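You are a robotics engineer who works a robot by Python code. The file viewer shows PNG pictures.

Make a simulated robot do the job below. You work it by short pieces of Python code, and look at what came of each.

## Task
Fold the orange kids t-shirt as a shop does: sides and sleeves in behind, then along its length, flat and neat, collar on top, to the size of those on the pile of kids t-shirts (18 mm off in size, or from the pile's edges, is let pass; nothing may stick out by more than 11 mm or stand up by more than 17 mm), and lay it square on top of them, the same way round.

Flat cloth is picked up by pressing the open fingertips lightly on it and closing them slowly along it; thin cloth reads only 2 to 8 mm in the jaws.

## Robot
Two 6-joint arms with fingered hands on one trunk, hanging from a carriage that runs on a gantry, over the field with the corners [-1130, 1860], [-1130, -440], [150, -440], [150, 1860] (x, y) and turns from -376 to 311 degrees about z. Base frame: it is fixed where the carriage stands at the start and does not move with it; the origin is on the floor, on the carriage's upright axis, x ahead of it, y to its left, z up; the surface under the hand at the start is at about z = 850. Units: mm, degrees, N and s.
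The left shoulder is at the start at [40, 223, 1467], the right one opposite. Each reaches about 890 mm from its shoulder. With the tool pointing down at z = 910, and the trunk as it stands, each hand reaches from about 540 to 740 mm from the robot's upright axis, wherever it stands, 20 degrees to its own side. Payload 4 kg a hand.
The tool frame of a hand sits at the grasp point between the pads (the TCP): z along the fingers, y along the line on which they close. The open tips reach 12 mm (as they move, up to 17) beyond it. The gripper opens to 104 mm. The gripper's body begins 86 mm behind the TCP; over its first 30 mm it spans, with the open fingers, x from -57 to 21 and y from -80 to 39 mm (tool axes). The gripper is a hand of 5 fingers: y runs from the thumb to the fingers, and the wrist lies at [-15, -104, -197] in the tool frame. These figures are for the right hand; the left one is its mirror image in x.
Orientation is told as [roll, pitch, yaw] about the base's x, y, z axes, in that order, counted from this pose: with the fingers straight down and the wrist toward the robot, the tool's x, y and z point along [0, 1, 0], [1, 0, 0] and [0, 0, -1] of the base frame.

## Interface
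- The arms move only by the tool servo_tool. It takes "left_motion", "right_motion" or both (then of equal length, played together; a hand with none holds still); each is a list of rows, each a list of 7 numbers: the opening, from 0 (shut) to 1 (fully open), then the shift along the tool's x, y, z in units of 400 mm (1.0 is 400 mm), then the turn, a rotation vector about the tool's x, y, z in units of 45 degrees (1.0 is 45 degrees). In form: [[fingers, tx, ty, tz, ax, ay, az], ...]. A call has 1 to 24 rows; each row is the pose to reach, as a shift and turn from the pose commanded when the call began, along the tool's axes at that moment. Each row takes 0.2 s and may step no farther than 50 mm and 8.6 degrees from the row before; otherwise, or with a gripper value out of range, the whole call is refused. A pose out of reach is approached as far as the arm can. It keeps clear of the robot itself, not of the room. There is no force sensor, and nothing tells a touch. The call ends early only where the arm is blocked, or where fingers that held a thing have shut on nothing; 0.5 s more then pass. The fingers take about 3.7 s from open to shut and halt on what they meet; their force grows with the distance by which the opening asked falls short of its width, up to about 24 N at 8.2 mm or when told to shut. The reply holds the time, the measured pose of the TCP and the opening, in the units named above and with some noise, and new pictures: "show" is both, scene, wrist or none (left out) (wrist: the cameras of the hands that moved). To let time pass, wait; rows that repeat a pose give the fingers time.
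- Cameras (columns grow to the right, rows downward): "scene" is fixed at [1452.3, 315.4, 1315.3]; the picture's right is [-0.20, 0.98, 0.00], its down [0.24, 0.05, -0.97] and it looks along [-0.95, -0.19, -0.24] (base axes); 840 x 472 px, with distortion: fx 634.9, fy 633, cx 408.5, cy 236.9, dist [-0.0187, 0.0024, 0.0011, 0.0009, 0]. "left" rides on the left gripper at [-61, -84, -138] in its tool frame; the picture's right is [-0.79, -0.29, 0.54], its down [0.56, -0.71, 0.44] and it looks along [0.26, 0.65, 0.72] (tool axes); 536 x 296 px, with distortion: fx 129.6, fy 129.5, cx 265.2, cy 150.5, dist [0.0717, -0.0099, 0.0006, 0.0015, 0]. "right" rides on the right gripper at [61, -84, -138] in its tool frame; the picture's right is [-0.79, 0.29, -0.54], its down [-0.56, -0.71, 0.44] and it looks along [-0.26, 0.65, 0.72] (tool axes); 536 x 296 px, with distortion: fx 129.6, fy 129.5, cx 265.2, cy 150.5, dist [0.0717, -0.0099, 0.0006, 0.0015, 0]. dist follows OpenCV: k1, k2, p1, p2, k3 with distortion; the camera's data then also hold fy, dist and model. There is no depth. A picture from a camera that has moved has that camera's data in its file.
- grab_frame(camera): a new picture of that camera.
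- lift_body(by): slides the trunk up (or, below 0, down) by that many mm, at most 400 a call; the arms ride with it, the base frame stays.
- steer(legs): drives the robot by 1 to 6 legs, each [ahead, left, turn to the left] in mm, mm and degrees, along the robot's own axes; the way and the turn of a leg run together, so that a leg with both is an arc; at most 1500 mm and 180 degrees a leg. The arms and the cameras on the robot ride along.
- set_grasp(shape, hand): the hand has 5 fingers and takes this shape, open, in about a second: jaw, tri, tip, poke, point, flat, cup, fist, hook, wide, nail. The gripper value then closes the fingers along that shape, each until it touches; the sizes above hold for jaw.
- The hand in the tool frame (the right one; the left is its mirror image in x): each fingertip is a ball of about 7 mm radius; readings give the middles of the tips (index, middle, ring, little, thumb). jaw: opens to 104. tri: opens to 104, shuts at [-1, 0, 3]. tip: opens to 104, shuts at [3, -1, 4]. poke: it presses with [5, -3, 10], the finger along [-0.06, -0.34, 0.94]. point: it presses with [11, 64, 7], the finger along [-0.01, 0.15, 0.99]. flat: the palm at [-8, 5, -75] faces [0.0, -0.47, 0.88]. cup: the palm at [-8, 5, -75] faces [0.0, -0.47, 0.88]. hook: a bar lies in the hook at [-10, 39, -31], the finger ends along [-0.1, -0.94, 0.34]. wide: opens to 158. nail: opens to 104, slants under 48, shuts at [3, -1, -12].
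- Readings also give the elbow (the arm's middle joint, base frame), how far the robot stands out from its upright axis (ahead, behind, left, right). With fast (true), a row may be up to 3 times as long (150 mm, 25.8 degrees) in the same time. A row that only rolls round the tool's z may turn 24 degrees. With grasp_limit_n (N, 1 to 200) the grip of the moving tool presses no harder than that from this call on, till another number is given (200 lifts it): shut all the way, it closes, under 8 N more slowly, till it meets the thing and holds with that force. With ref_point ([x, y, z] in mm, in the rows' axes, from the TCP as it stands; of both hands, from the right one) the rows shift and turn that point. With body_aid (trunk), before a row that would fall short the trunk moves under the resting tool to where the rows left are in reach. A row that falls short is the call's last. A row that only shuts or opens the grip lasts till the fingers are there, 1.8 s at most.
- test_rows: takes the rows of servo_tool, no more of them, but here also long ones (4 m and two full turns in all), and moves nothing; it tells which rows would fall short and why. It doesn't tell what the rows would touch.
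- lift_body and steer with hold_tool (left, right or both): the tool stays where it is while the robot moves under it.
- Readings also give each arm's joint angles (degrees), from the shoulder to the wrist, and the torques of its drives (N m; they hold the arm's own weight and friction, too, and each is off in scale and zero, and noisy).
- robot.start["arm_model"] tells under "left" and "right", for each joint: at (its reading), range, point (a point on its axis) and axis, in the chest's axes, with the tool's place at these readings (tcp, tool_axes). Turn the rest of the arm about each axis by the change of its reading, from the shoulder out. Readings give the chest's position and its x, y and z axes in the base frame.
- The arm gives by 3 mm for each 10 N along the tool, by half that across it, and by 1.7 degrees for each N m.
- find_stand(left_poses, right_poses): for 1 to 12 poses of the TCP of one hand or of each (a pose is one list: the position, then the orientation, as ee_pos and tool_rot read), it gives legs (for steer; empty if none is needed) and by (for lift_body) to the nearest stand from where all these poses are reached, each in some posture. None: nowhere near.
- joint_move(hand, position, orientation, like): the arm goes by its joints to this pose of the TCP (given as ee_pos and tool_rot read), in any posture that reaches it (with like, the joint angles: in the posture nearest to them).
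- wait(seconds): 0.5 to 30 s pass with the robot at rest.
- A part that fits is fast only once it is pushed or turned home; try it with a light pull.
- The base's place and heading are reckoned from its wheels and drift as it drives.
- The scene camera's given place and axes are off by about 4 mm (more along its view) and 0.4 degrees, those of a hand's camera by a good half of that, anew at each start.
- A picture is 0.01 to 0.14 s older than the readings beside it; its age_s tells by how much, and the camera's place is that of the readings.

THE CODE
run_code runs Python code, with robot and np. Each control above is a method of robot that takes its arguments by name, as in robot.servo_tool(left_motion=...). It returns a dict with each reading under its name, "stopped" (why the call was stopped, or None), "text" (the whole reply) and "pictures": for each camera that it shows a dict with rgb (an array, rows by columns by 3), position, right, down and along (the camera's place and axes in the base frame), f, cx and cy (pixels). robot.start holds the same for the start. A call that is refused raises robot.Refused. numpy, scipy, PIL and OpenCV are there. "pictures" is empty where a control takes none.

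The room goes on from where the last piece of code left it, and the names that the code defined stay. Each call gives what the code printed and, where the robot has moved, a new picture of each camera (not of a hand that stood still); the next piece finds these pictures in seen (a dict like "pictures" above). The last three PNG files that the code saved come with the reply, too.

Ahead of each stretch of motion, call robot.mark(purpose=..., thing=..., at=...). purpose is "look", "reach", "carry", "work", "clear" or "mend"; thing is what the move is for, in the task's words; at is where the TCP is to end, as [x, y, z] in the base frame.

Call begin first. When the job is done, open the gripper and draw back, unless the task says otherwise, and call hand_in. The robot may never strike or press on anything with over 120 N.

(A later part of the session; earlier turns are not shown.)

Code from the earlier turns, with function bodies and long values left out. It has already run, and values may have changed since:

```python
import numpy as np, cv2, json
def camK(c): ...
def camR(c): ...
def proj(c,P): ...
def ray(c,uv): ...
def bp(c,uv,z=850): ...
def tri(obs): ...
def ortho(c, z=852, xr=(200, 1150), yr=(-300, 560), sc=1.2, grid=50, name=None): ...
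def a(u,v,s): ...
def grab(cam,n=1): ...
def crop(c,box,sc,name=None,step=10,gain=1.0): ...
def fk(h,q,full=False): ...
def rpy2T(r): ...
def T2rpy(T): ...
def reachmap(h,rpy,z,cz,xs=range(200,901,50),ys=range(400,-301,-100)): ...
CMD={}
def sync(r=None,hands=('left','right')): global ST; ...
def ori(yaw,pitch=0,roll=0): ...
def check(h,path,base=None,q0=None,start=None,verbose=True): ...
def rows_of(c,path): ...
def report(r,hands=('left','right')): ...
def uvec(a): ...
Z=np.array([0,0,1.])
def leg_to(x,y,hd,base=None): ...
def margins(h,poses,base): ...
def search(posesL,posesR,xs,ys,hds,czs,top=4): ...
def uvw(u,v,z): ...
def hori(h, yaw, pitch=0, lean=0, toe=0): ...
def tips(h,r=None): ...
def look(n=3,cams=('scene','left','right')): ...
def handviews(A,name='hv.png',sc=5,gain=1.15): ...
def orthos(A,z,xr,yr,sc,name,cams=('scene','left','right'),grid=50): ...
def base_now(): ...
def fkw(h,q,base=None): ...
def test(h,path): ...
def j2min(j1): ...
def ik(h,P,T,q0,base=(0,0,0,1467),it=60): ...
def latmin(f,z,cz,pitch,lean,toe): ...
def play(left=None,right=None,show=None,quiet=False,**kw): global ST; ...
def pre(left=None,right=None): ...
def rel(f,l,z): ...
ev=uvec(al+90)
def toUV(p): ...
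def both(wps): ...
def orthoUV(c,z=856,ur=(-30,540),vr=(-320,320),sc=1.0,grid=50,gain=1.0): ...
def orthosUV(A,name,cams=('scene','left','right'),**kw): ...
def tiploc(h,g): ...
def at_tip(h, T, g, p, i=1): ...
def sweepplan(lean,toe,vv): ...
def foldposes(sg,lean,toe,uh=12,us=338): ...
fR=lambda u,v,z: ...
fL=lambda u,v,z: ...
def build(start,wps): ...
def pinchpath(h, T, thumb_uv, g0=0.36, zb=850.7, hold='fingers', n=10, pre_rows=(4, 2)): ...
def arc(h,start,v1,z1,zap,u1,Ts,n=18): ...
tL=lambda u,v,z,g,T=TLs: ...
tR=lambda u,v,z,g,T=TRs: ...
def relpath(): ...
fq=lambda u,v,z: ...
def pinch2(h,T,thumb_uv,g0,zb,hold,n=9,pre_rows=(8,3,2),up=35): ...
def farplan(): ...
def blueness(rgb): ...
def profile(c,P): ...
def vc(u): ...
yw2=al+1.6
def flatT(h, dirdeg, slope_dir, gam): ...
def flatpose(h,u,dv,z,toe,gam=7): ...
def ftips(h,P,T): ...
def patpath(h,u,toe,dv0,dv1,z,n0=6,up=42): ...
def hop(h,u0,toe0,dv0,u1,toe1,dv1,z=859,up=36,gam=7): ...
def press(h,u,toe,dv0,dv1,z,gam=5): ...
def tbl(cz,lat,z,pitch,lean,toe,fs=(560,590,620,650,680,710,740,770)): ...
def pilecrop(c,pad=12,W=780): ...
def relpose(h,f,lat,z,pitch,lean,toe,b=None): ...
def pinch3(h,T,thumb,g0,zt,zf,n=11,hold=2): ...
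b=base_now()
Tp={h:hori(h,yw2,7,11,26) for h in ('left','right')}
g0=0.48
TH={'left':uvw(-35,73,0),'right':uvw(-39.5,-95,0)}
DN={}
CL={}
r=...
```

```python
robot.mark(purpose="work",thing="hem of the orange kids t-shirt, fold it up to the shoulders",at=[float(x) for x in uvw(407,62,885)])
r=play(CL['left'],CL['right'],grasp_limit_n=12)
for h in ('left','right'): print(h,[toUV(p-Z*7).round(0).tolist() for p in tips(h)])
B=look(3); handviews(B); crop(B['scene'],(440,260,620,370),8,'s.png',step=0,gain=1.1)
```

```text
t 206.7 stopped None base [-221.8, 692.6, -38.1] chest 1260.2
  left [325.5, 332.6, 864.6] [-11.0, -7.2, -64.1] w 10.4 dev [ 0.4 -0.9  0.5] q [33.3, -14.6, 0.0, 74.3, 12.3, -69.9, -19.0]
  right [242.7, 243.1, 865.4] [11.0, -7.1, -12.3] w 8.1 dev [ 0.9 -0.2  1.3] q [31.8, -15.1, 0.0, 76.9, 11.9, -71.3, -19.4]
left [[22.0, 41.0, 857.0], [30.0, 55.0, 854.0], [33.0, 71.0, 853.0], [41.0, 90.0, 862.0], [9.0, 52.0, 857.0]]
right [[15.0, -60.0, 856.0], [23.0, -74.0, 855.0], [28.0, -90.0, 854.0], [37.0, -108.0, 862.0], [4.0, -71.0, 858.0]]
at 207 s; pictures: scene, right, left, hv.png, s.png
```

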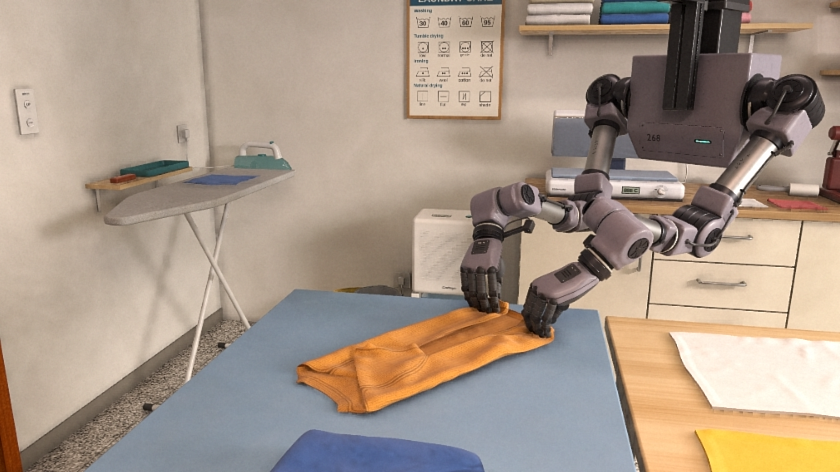

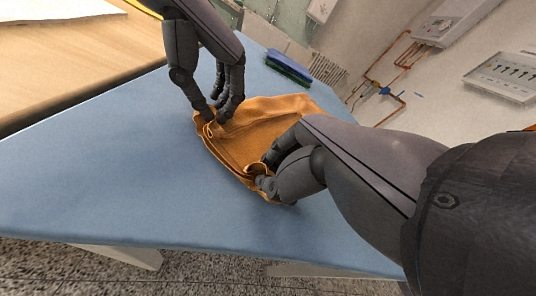

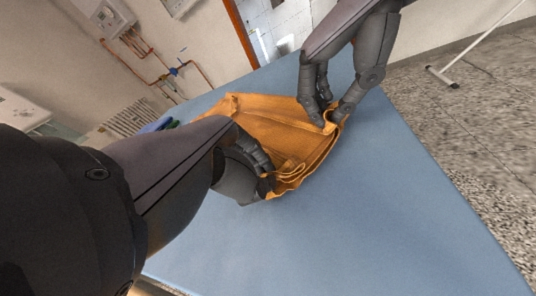

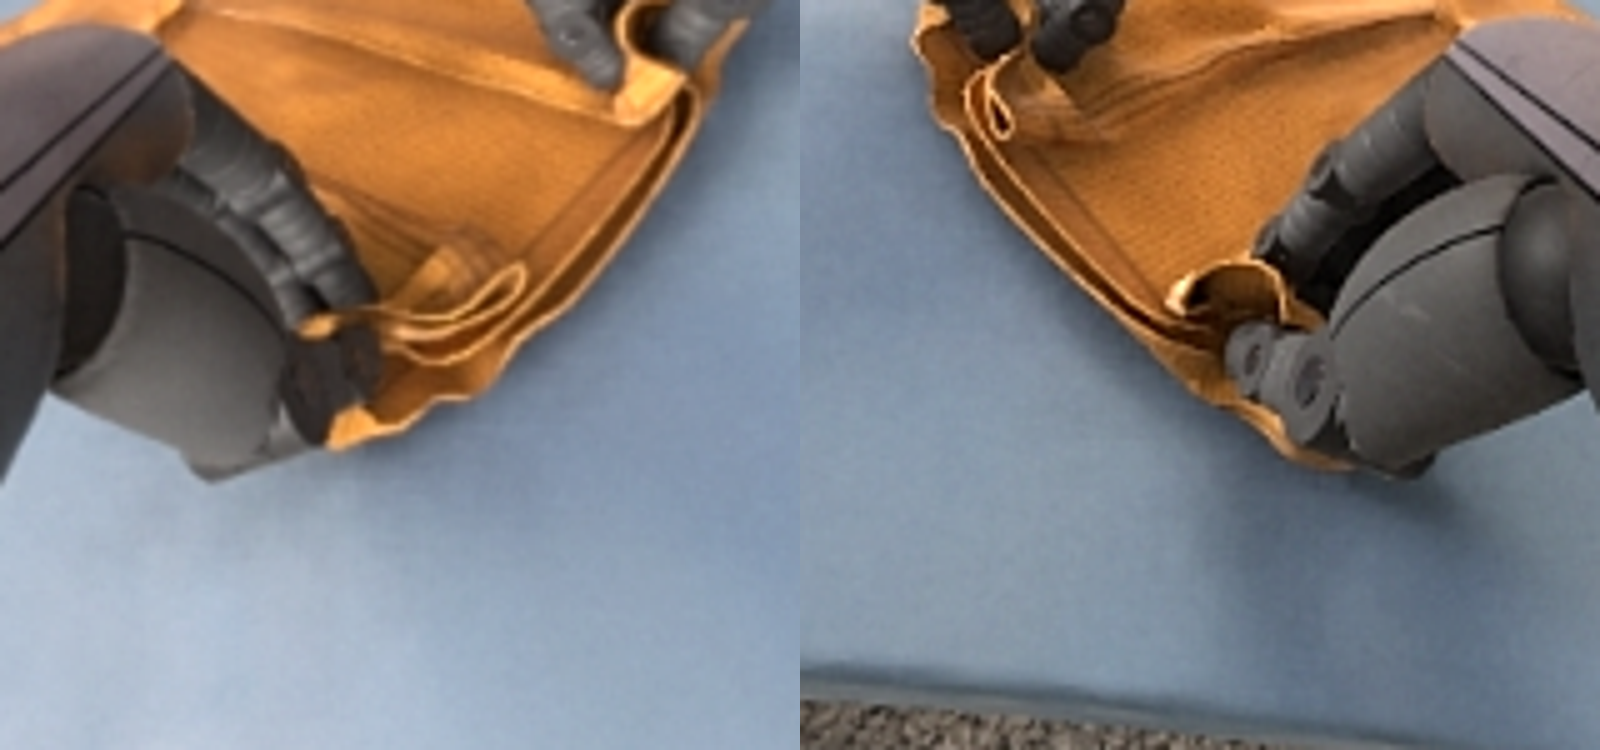

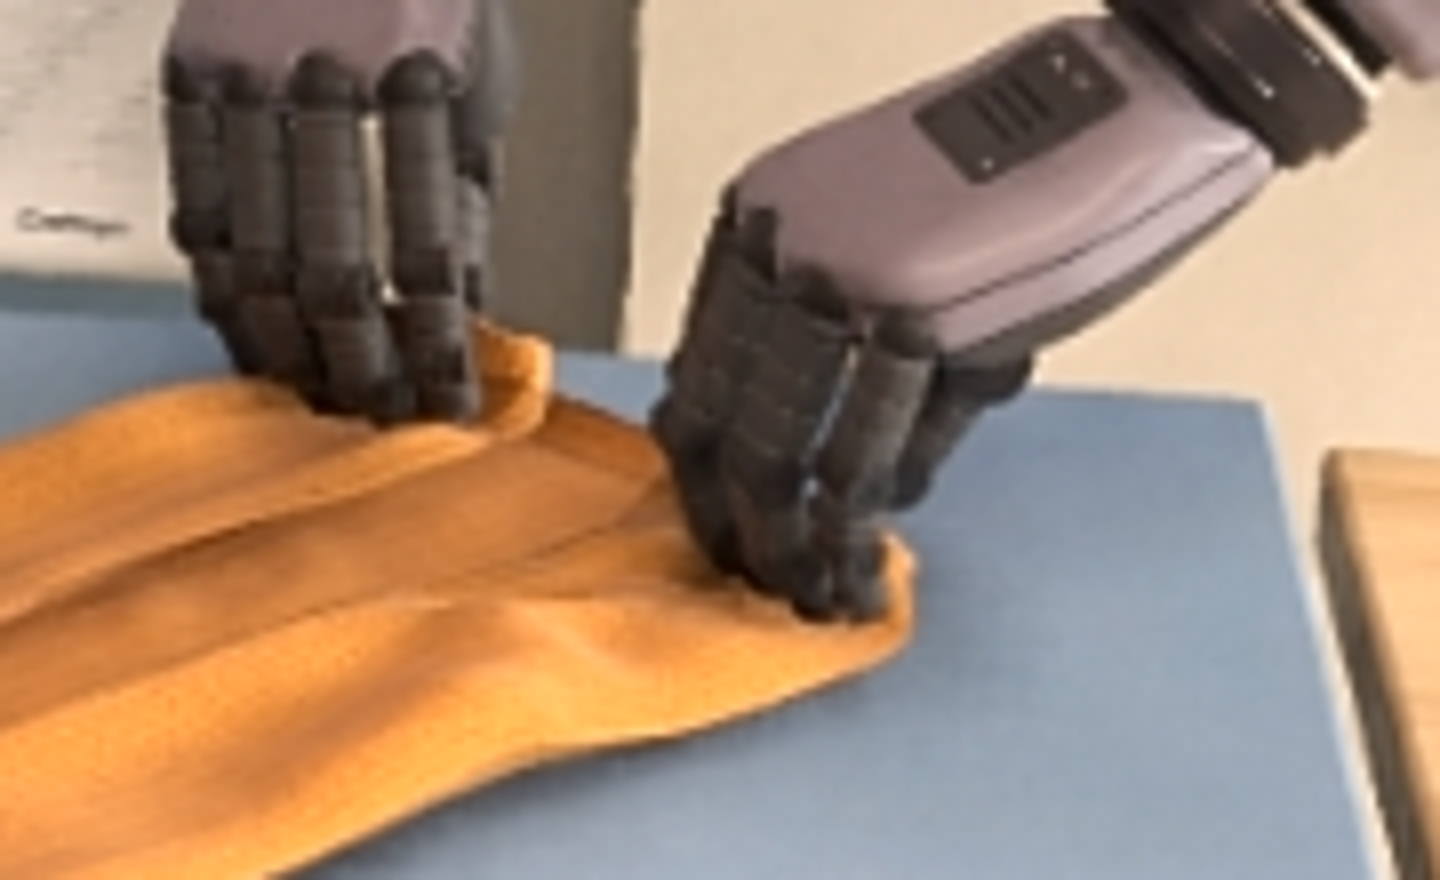

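```python
ea=np.array([np.cos(np.radians(yw2)),np.sin(np.radians(yw2)),0]); eb=np.array([-ea[1],ea[0],0])
G0={h:CMD[h][0].copy() for h in ('left','right')}
W={h:[(3,G0[h]+ea*9+Z*30,hori(h,yw2,6,11,24),0),(4,G0[h]+ea*28+Z*78,hori(h,yw2,3,12,20),0),(4,G0[h]+ea*50+Z*115,hori(h,yw2,0,13,15),0)] for h in G0}
pl=build(CMD['left'],W['left']); pr=build(CMD['right'],W['right'])
if pre(pl,pr):
    r=play(pl,pr)
    B=look(3); handviews(B); crop(B['scene'],(270,220,620,430),5,'s.png',step=0,gain=1.1)
```

```text
left: rows 11 margin 2.6 at 0 q=[ 34. -15.   0.  75.  12. -71. -18.] err 0.0 step 13.4mm 1.5deg dq 2.1 elbow z 1001
right: rows 11 margin 1.3 at 0 q=[ 32. -15.   0.  77.  11. -72. -18.] err 0.0 step 13.4mm 1.5deg dq 2.1 elbow z 996
t 210.0 stopped None base [-221.9, 692.6, -38.1] chest 1260.1
  left [364.0, 301.5, 978.0] [-13.0, 0.0, -53.3] w 4.1 dev [-0.2 -0.9 -1.1] q [50.8, -15.7, 0.0, 64.3, 4.0, -79.8, -0.9]
  right [281.0, 212.1, 978.5] [12.9, 0.0, -23.3] w 5.9 dev [-0.  -0.1 -0.6] q [49.0, -16.3, 0.0, 67.7, 3.4, -81.4, -1.2]
at 210 s; pictures: scene, right, left, hv.png, s.png
```

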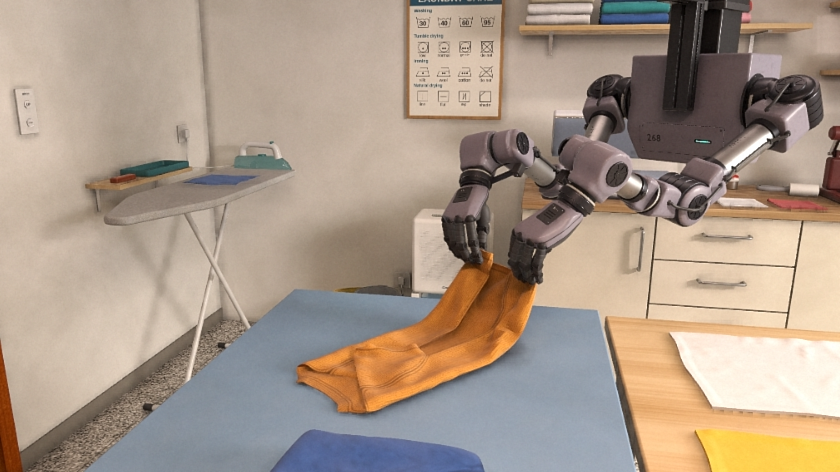

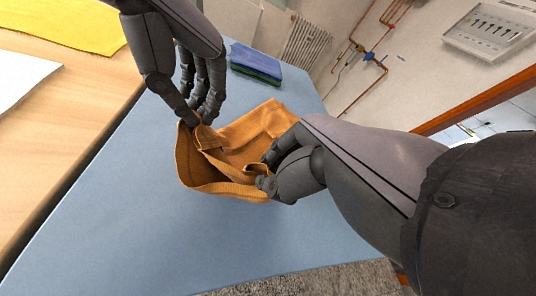

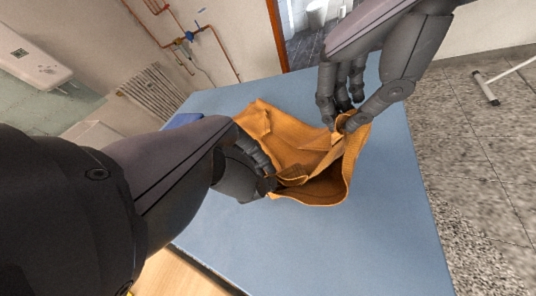

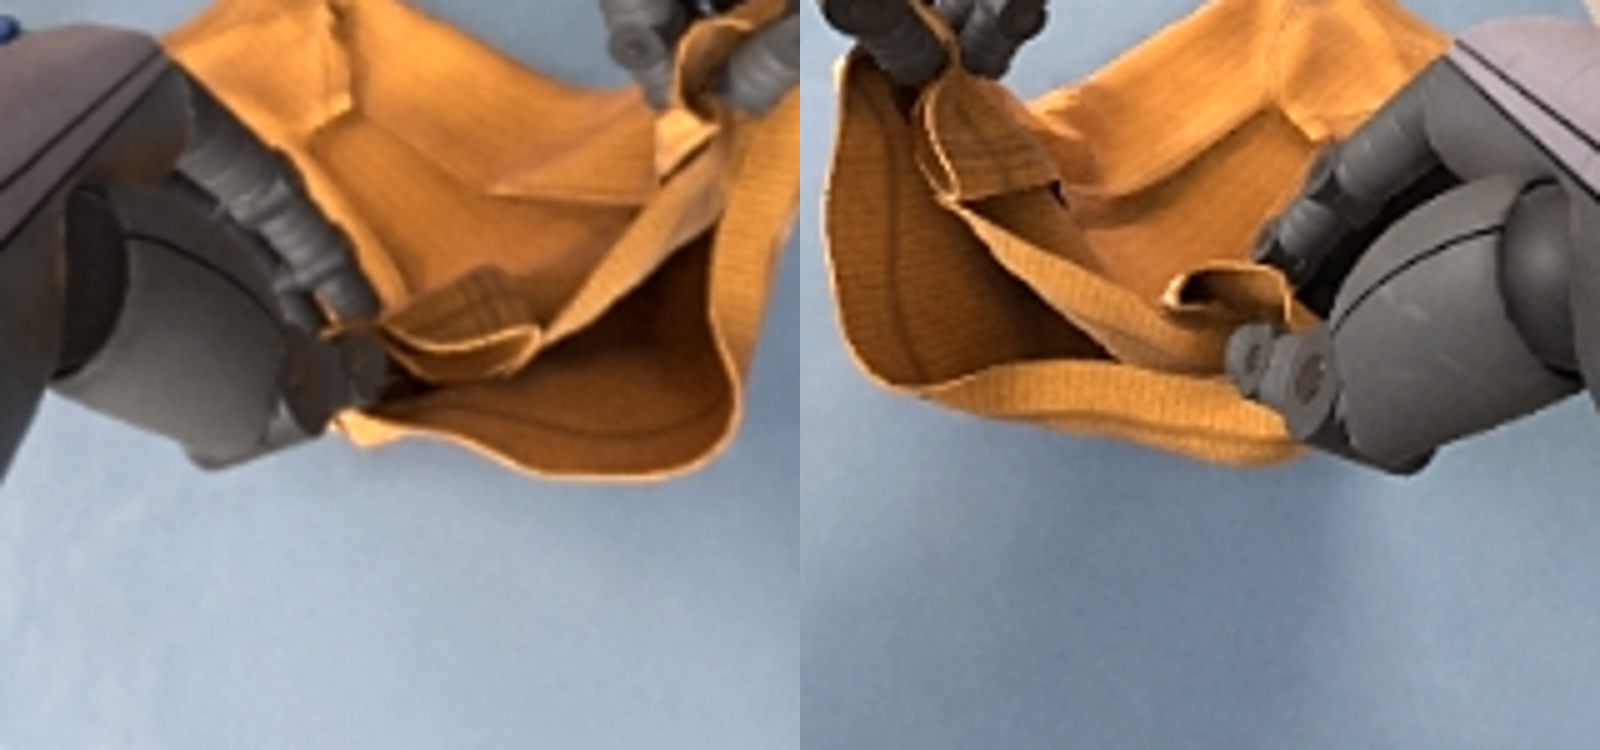

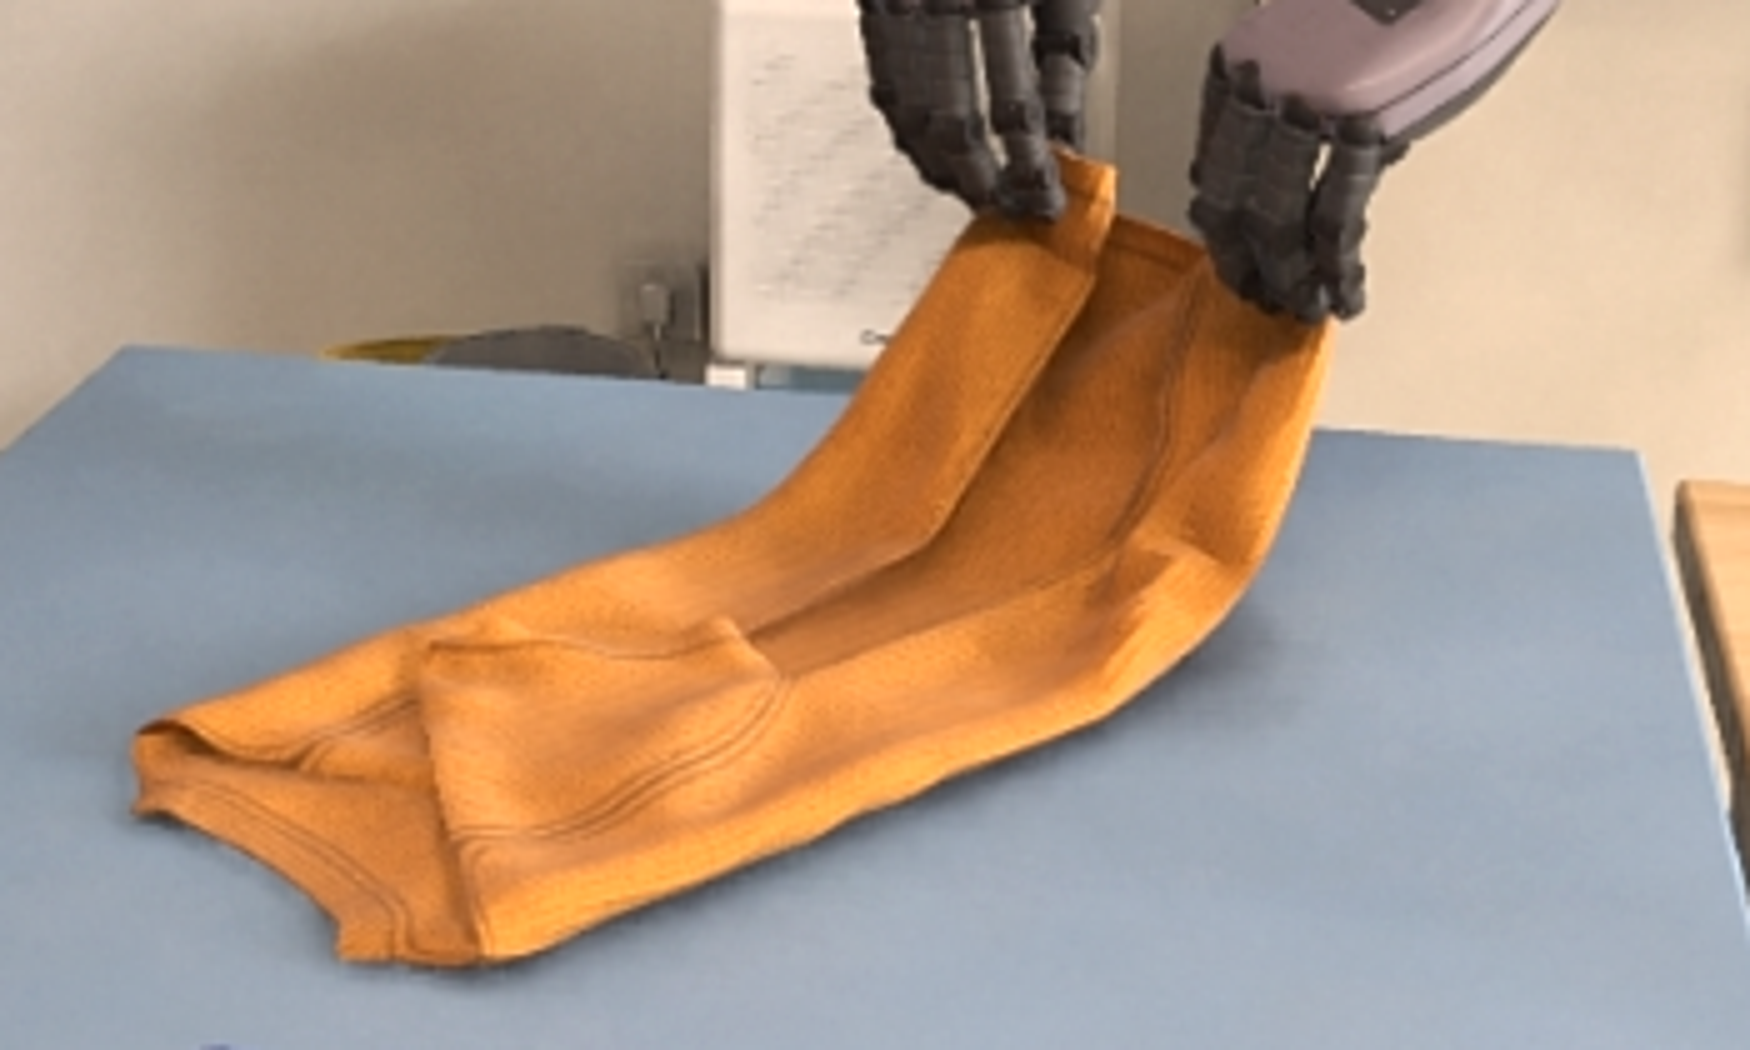

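```python
r=robot.steer(legs=[[190,0,0]]); sync(r); report(r); b=base_now(); print(b,toUV(np.array([b[0],b[1],0])),[toUV(CMD[h][0]).round(1) for h in CMD])
B=look(3); handviews(B); crop(B['scene'],(270,220,620,430),5,'s.png',step=0,gain=1.1)
```

```text
t 211.9 stopped None base [-80.7, 573.2, -38.5] chest 1260.1
  left [510.6, 186.6, 977.7] [-13.0, 0.0, -53.3] w 4.1 dev [0. 0. 0.] q [50.8, -15.7, 0.0, 64.3, 4.1, -79.7, -0.9]
  right [428.3, 96.6, 978.0] [12.9, 0.0, -23.2] w 5.9 dev [0. 0. 0.] q [49.1, -16.3, 0.0, 67.4, 3.5, -81.2, -1.2]
(-79.7, 575.4, -38.365426519870795, 1260.1) [-451.40757551  -23.18298451    0.        ] [array([250.7,  58.4, 977.7]), array([245.5, -63.4, 978. ])]
at 212 s; pictures: scene, right, left, hv.png, s.png
```

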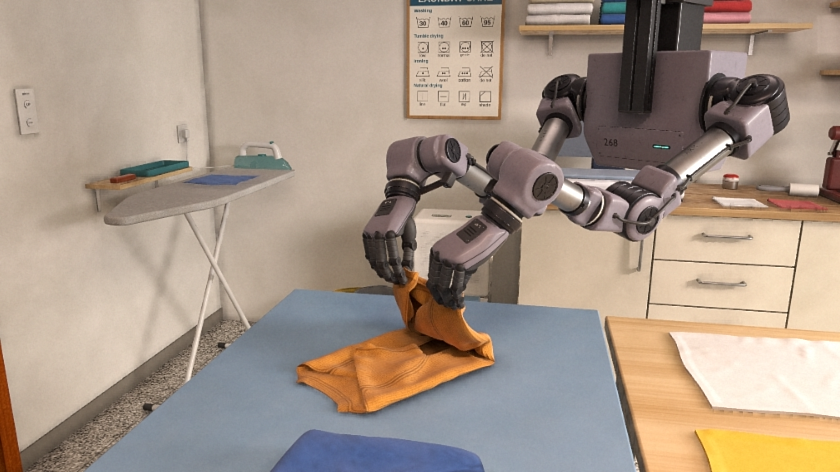

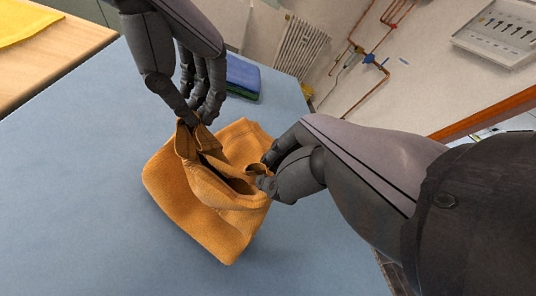

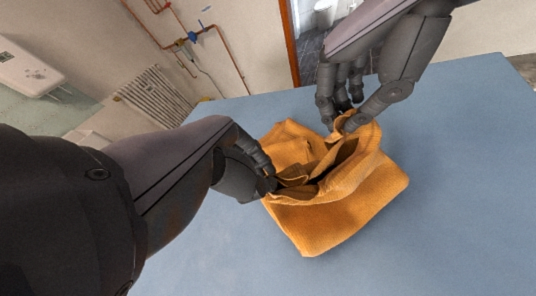

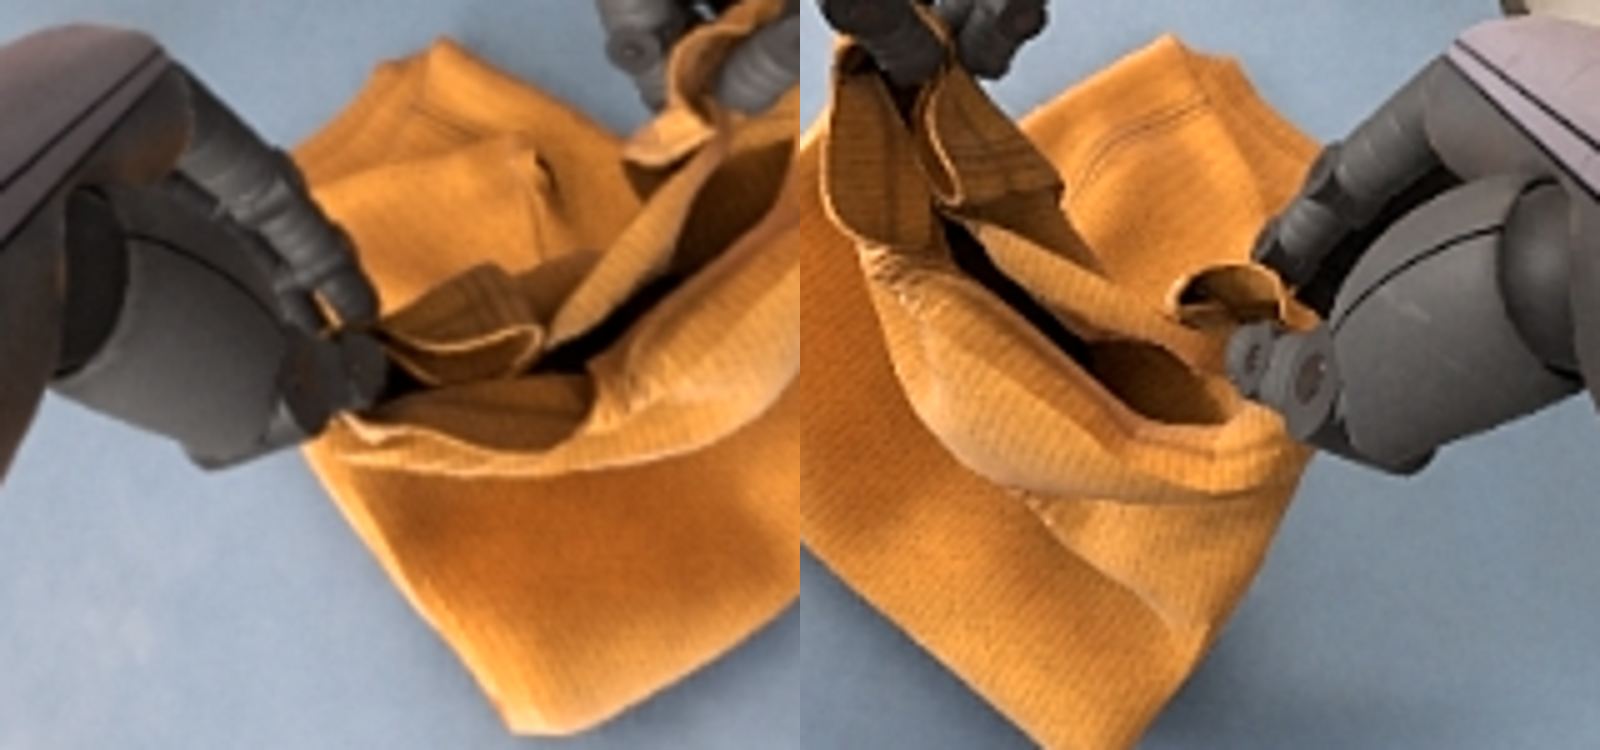

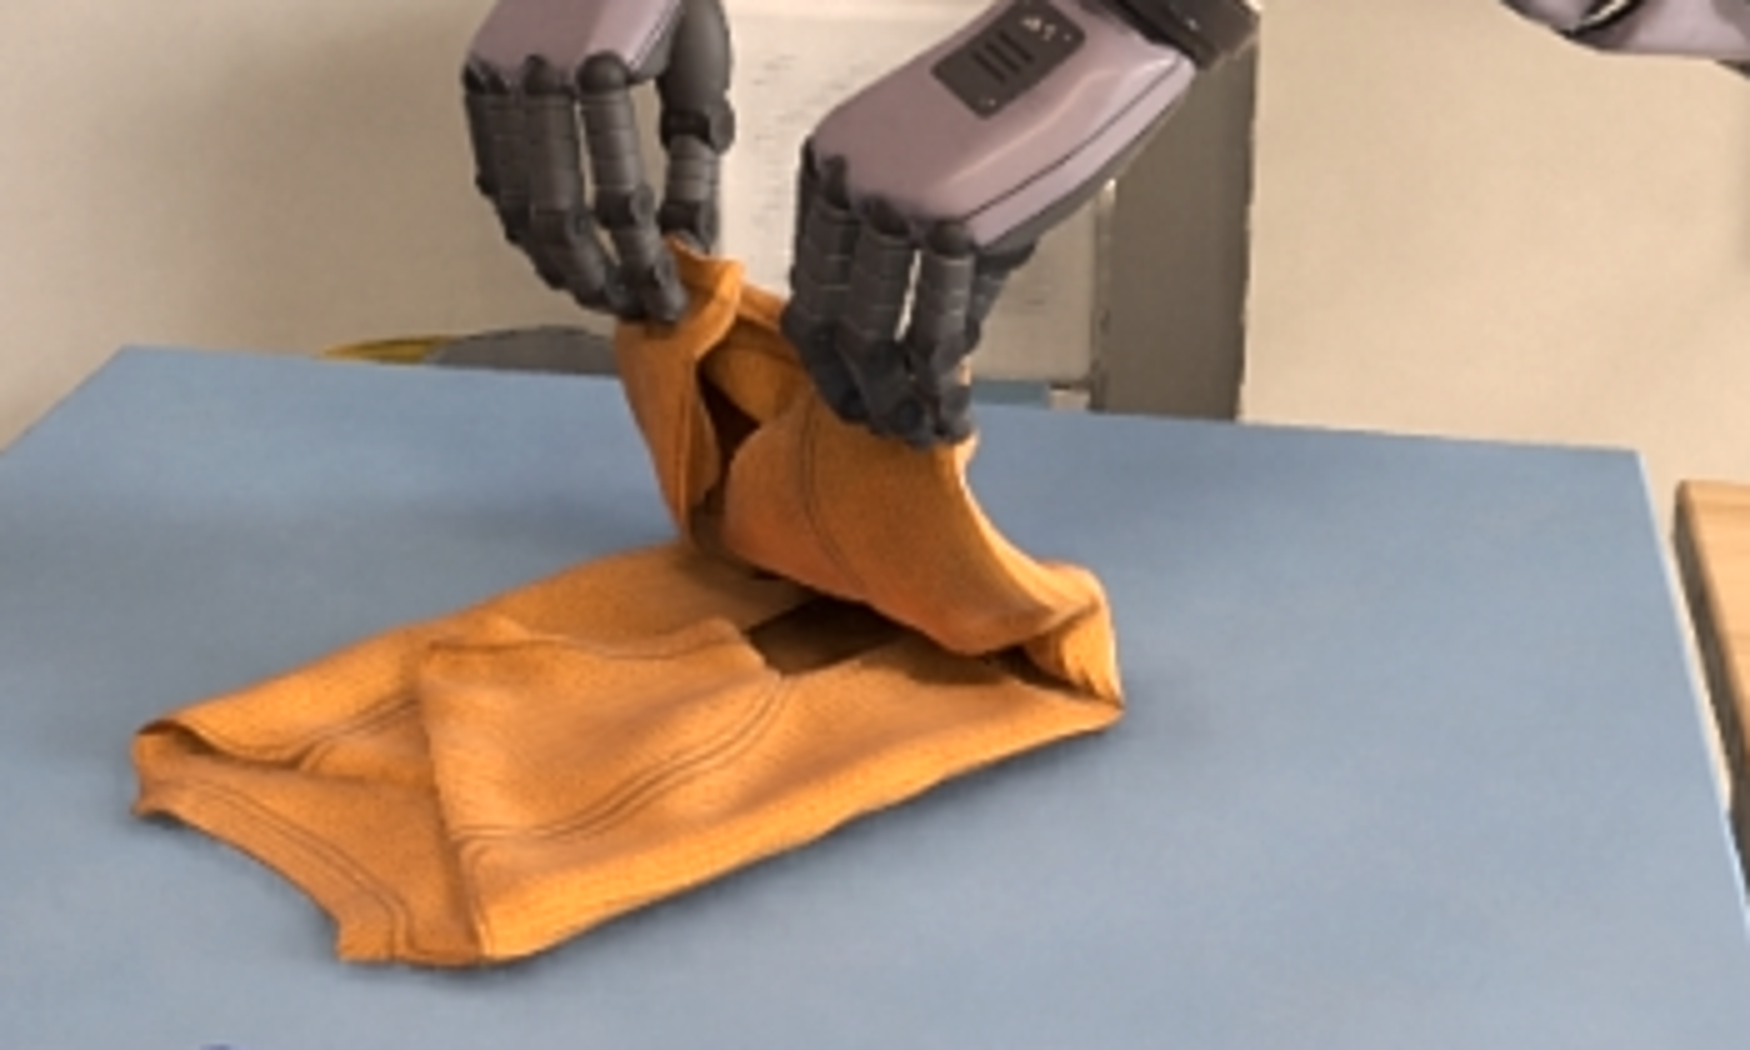

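```python
W={h:[(4,CMD[h][0]+Z*28+eb*(6 if h=='left' else -6),hori(h,yw2,0,13,12),0)] for h in ('left','right')}
pl=build(CMD['left'],W['left']); pr=build(CMD['right'],W['right'])
if pre(pl,pr):
    r=play(pl,pr)
    r=robot.steer(legs=[[110,0,0]]); sync(r); report(r); b=base_now(); print(b,toUV(np.array([b[0],b[1],0])),[toUV(CMD[h][0]).round(1) for h in CMD])
    B=look(3); handviews(B); crop(B['scene'],(270,220,620,430),5,'s.png',step=0,gain=1.1)
    orthosUV(B,'o.png',z=860,ur=(100,520),vr=(-180,180),sc=1.5,grid=50)
```

```text
left: rows 4 margin 7.0 at 3 q=[ 52. -16.   0.  67.   2. -83.   2.] err 0.0 step 8.7mm 0.7deg dq 1.0 elbow z 1075
right: rows 4 margin 6.3 at 0 q=[ 49. -16.   0.  68.   3. -82.  -0.] err 0.0 step 8.7mm 0.8deg dq 1.0 elbow z 1068
t 213.8 stopped None base [-80.4, 572.9, -38.5] chest 1260.1
  left [514.5, 191.8, 1005.5] [-13.0, 0.0, -50.4] w 4.1 dev [ 0.2  0.5 -0.2] q [51.9, -15.9, 0.0, 67.2, 2.2, -83.1, 2.2]
  right [423.6, 92.5, 1005.7] [13.0, 0.0, -26.2] w 5.9 dev [-1.   0.6 -0.3] q [50.2, -16.7, 0.0, 70.4, 1.5, -84.6, 1.9]
t 215.5 stopped None base [9.9, 507.8, -38.4] chest 1260.2
  left [602.0, 122.7, 1005.8] [-13.0, 0.0, -50.4] w 4.1 dev [0. 0. 0.] q [51.9, -15.9, 0.0, 67.2, 2.2, -83.1, 2.2]
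  right [511.0, 23.0, 1006.2] [13.0, -0.1, -26.2] w 5.9 dev [0. 0. 0.] q [50.3, -16.6, 0.0, 70.4, 1.5, -84.6, 1.9]
(8.0, 506.1, -38.365426519870795, 1260.2) [-339.6802965   -19.89739105    0.        ] [array([ 361.8,   68.2, 1005.8]), array([ 356.2,  -66.7, 1006.2])]
at 216 s; pictures: scene, right, left, hv.png, s.png, o.png
```

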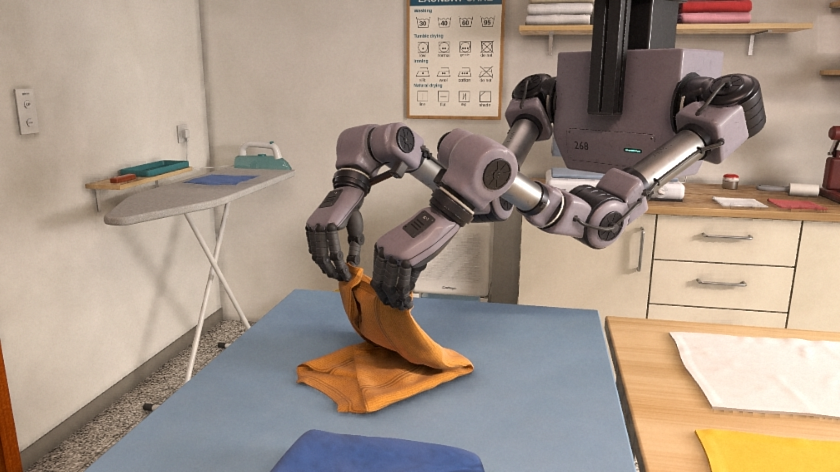

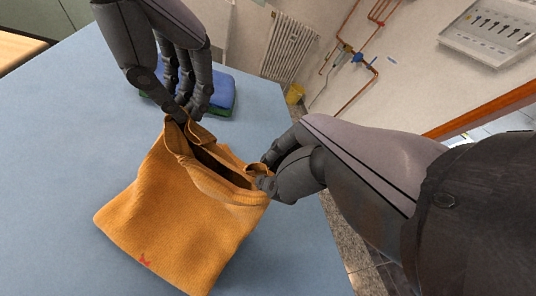

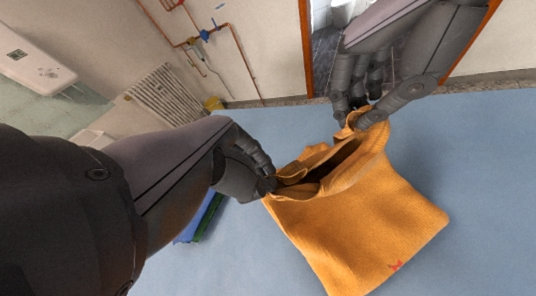

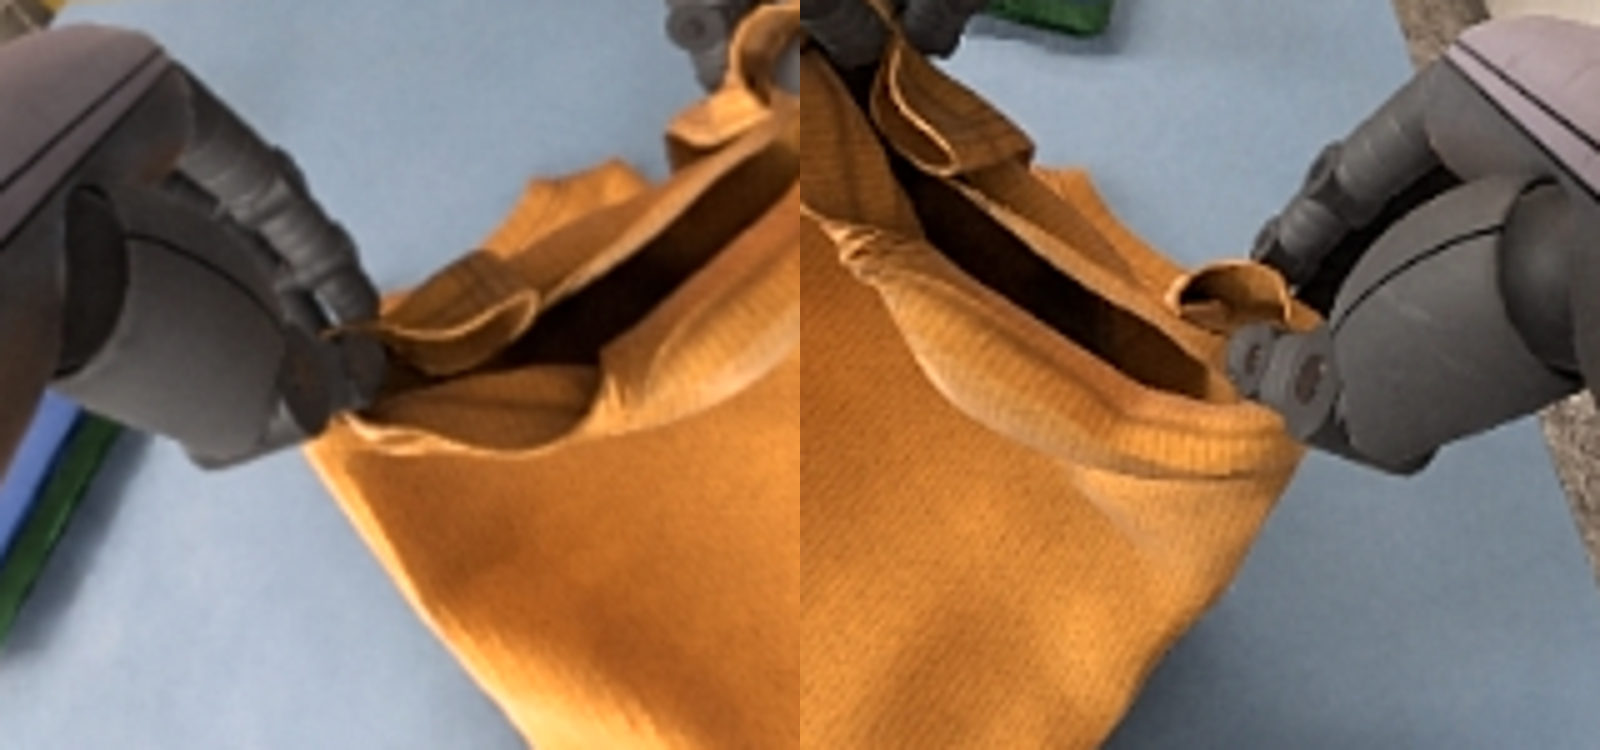

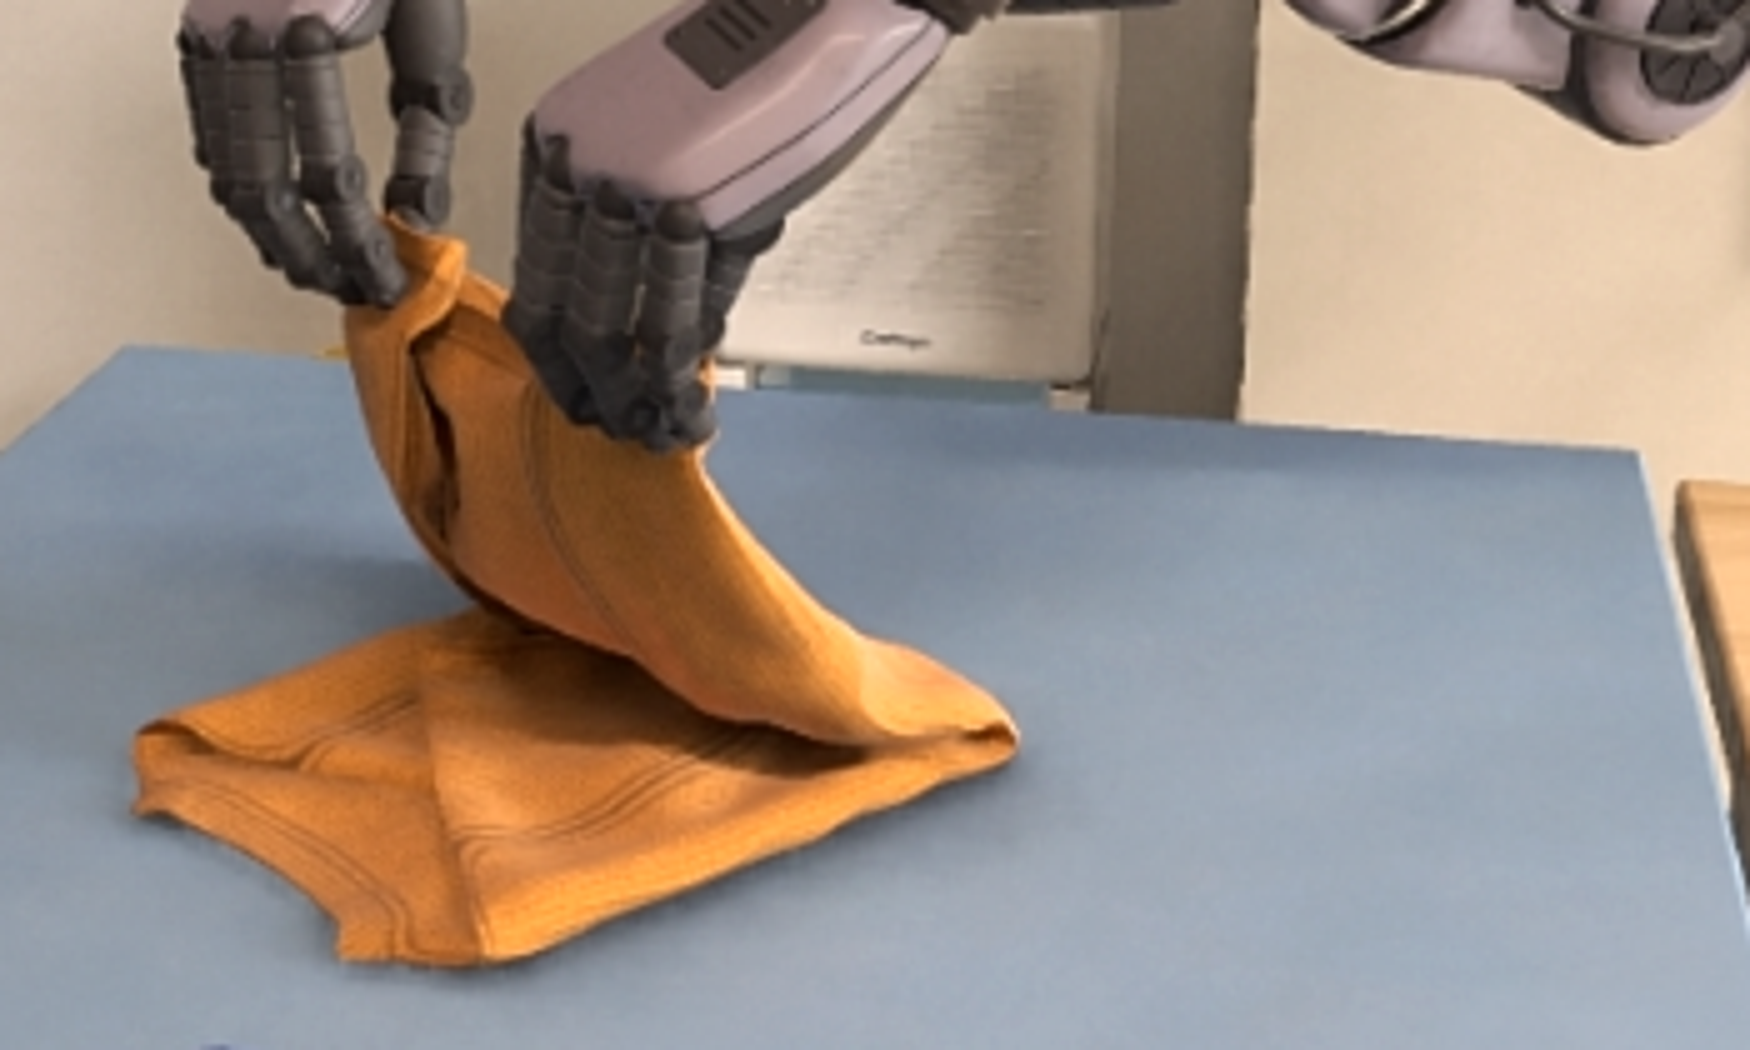

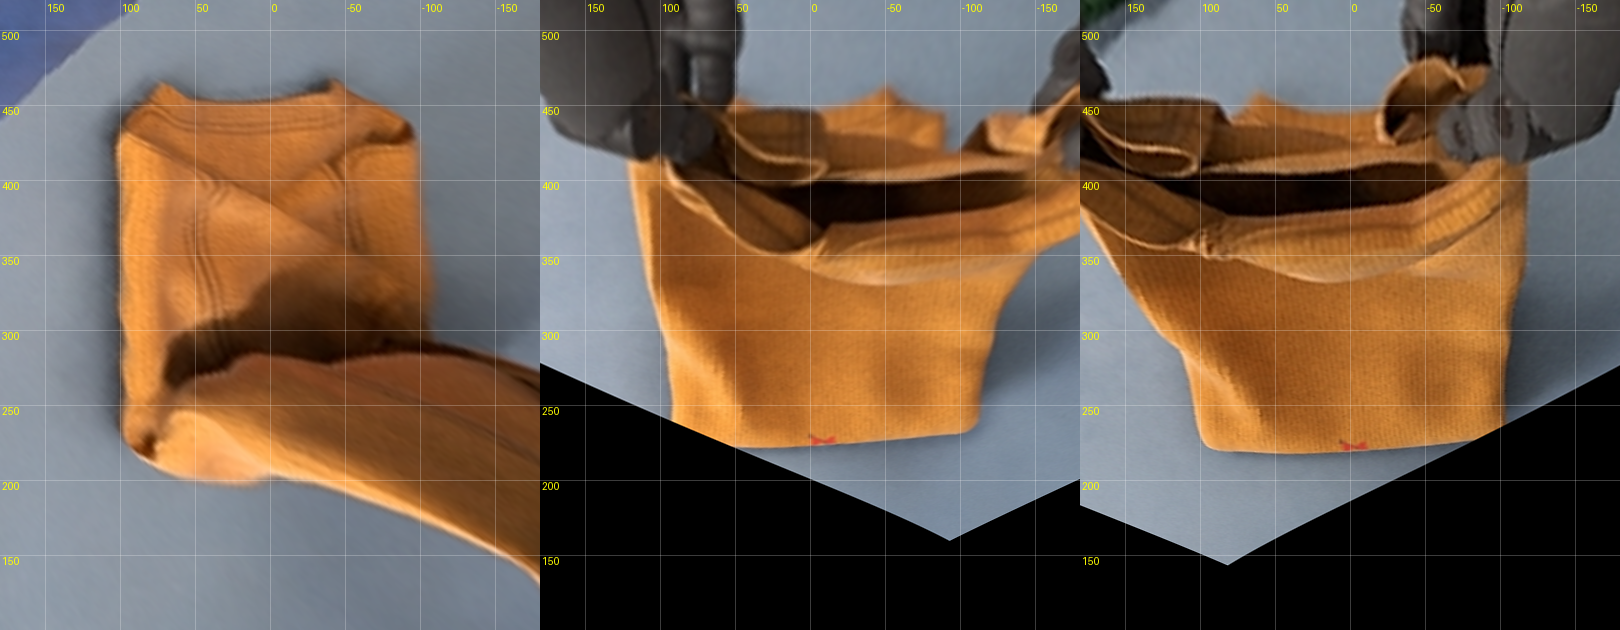

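```python
W={'left':[(3,uvw(384,67,965),hori('left',yw2,0,13,10),0),(3,uvw(400,66,925),hori('left',yw2,0,13,7),0),(4,uvw(409,65.5,886),hori('left',yw2,0,12,5),0)],
   'right':[(3,uvw(382,-64.5,965),hori('right',yw2,0,13,10),0),(3,uvw(400,-62.5,925),hori('right',yw2,0,13,7),0),(4,uvw(410,-61.5,886),hori('right',yw2,0,12,5),0)]}
pl=build(CMD['left'],W['left']); pr=build(CMD['right'],W['right'])
if pre(pl,pr):
    r=play(pl,pr)
    B=look(3); handviews(B); crop(B['scene'],(270,270,520,430),6,'s.png',step=0,gain=1.1)
    orthosUV(B,'o.png',z=866,ur=(150,520),vr=(-150,150),sc=1.8,grid=50)
```

```text
left: rows 10 margin 7.3 at 0 q=[ 52. -16.   0.  65.   2. -80.   3.] err 0.0 step 17.0mm 1.0deg dq 4.0 elbow z 1081
right: rows 10 margin 6.7 at 0 q=[ 51. -16.   0.  68.   1. -82.   2.] err 0.0 step 17.9mm 1.0deg dq 4.3 elbow z 1074
t 218.7 stopped None base [10.2, 507.4, -38.4] chest 1260.1
  left [636.3, 90.1, 886.0] [-12.0, -0.4, -43.3] w 4.8 dev [-0.1 -0.2  0. ] q [56.7, -14.6, 0.0, 34.2, -1.6, -53.2, 9.0]
  right [555.1, -8.4, 886.1] [11.9, -0.1, -33.3] w 5.9 dev [-0.4 -0.7  0.1] q [56.2, -14.7, 0.0, 35.4, -1.6, -54.2, 8.9]
at 219 s; pictures: scene, right, left, hv.png, s.png, o.png
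```

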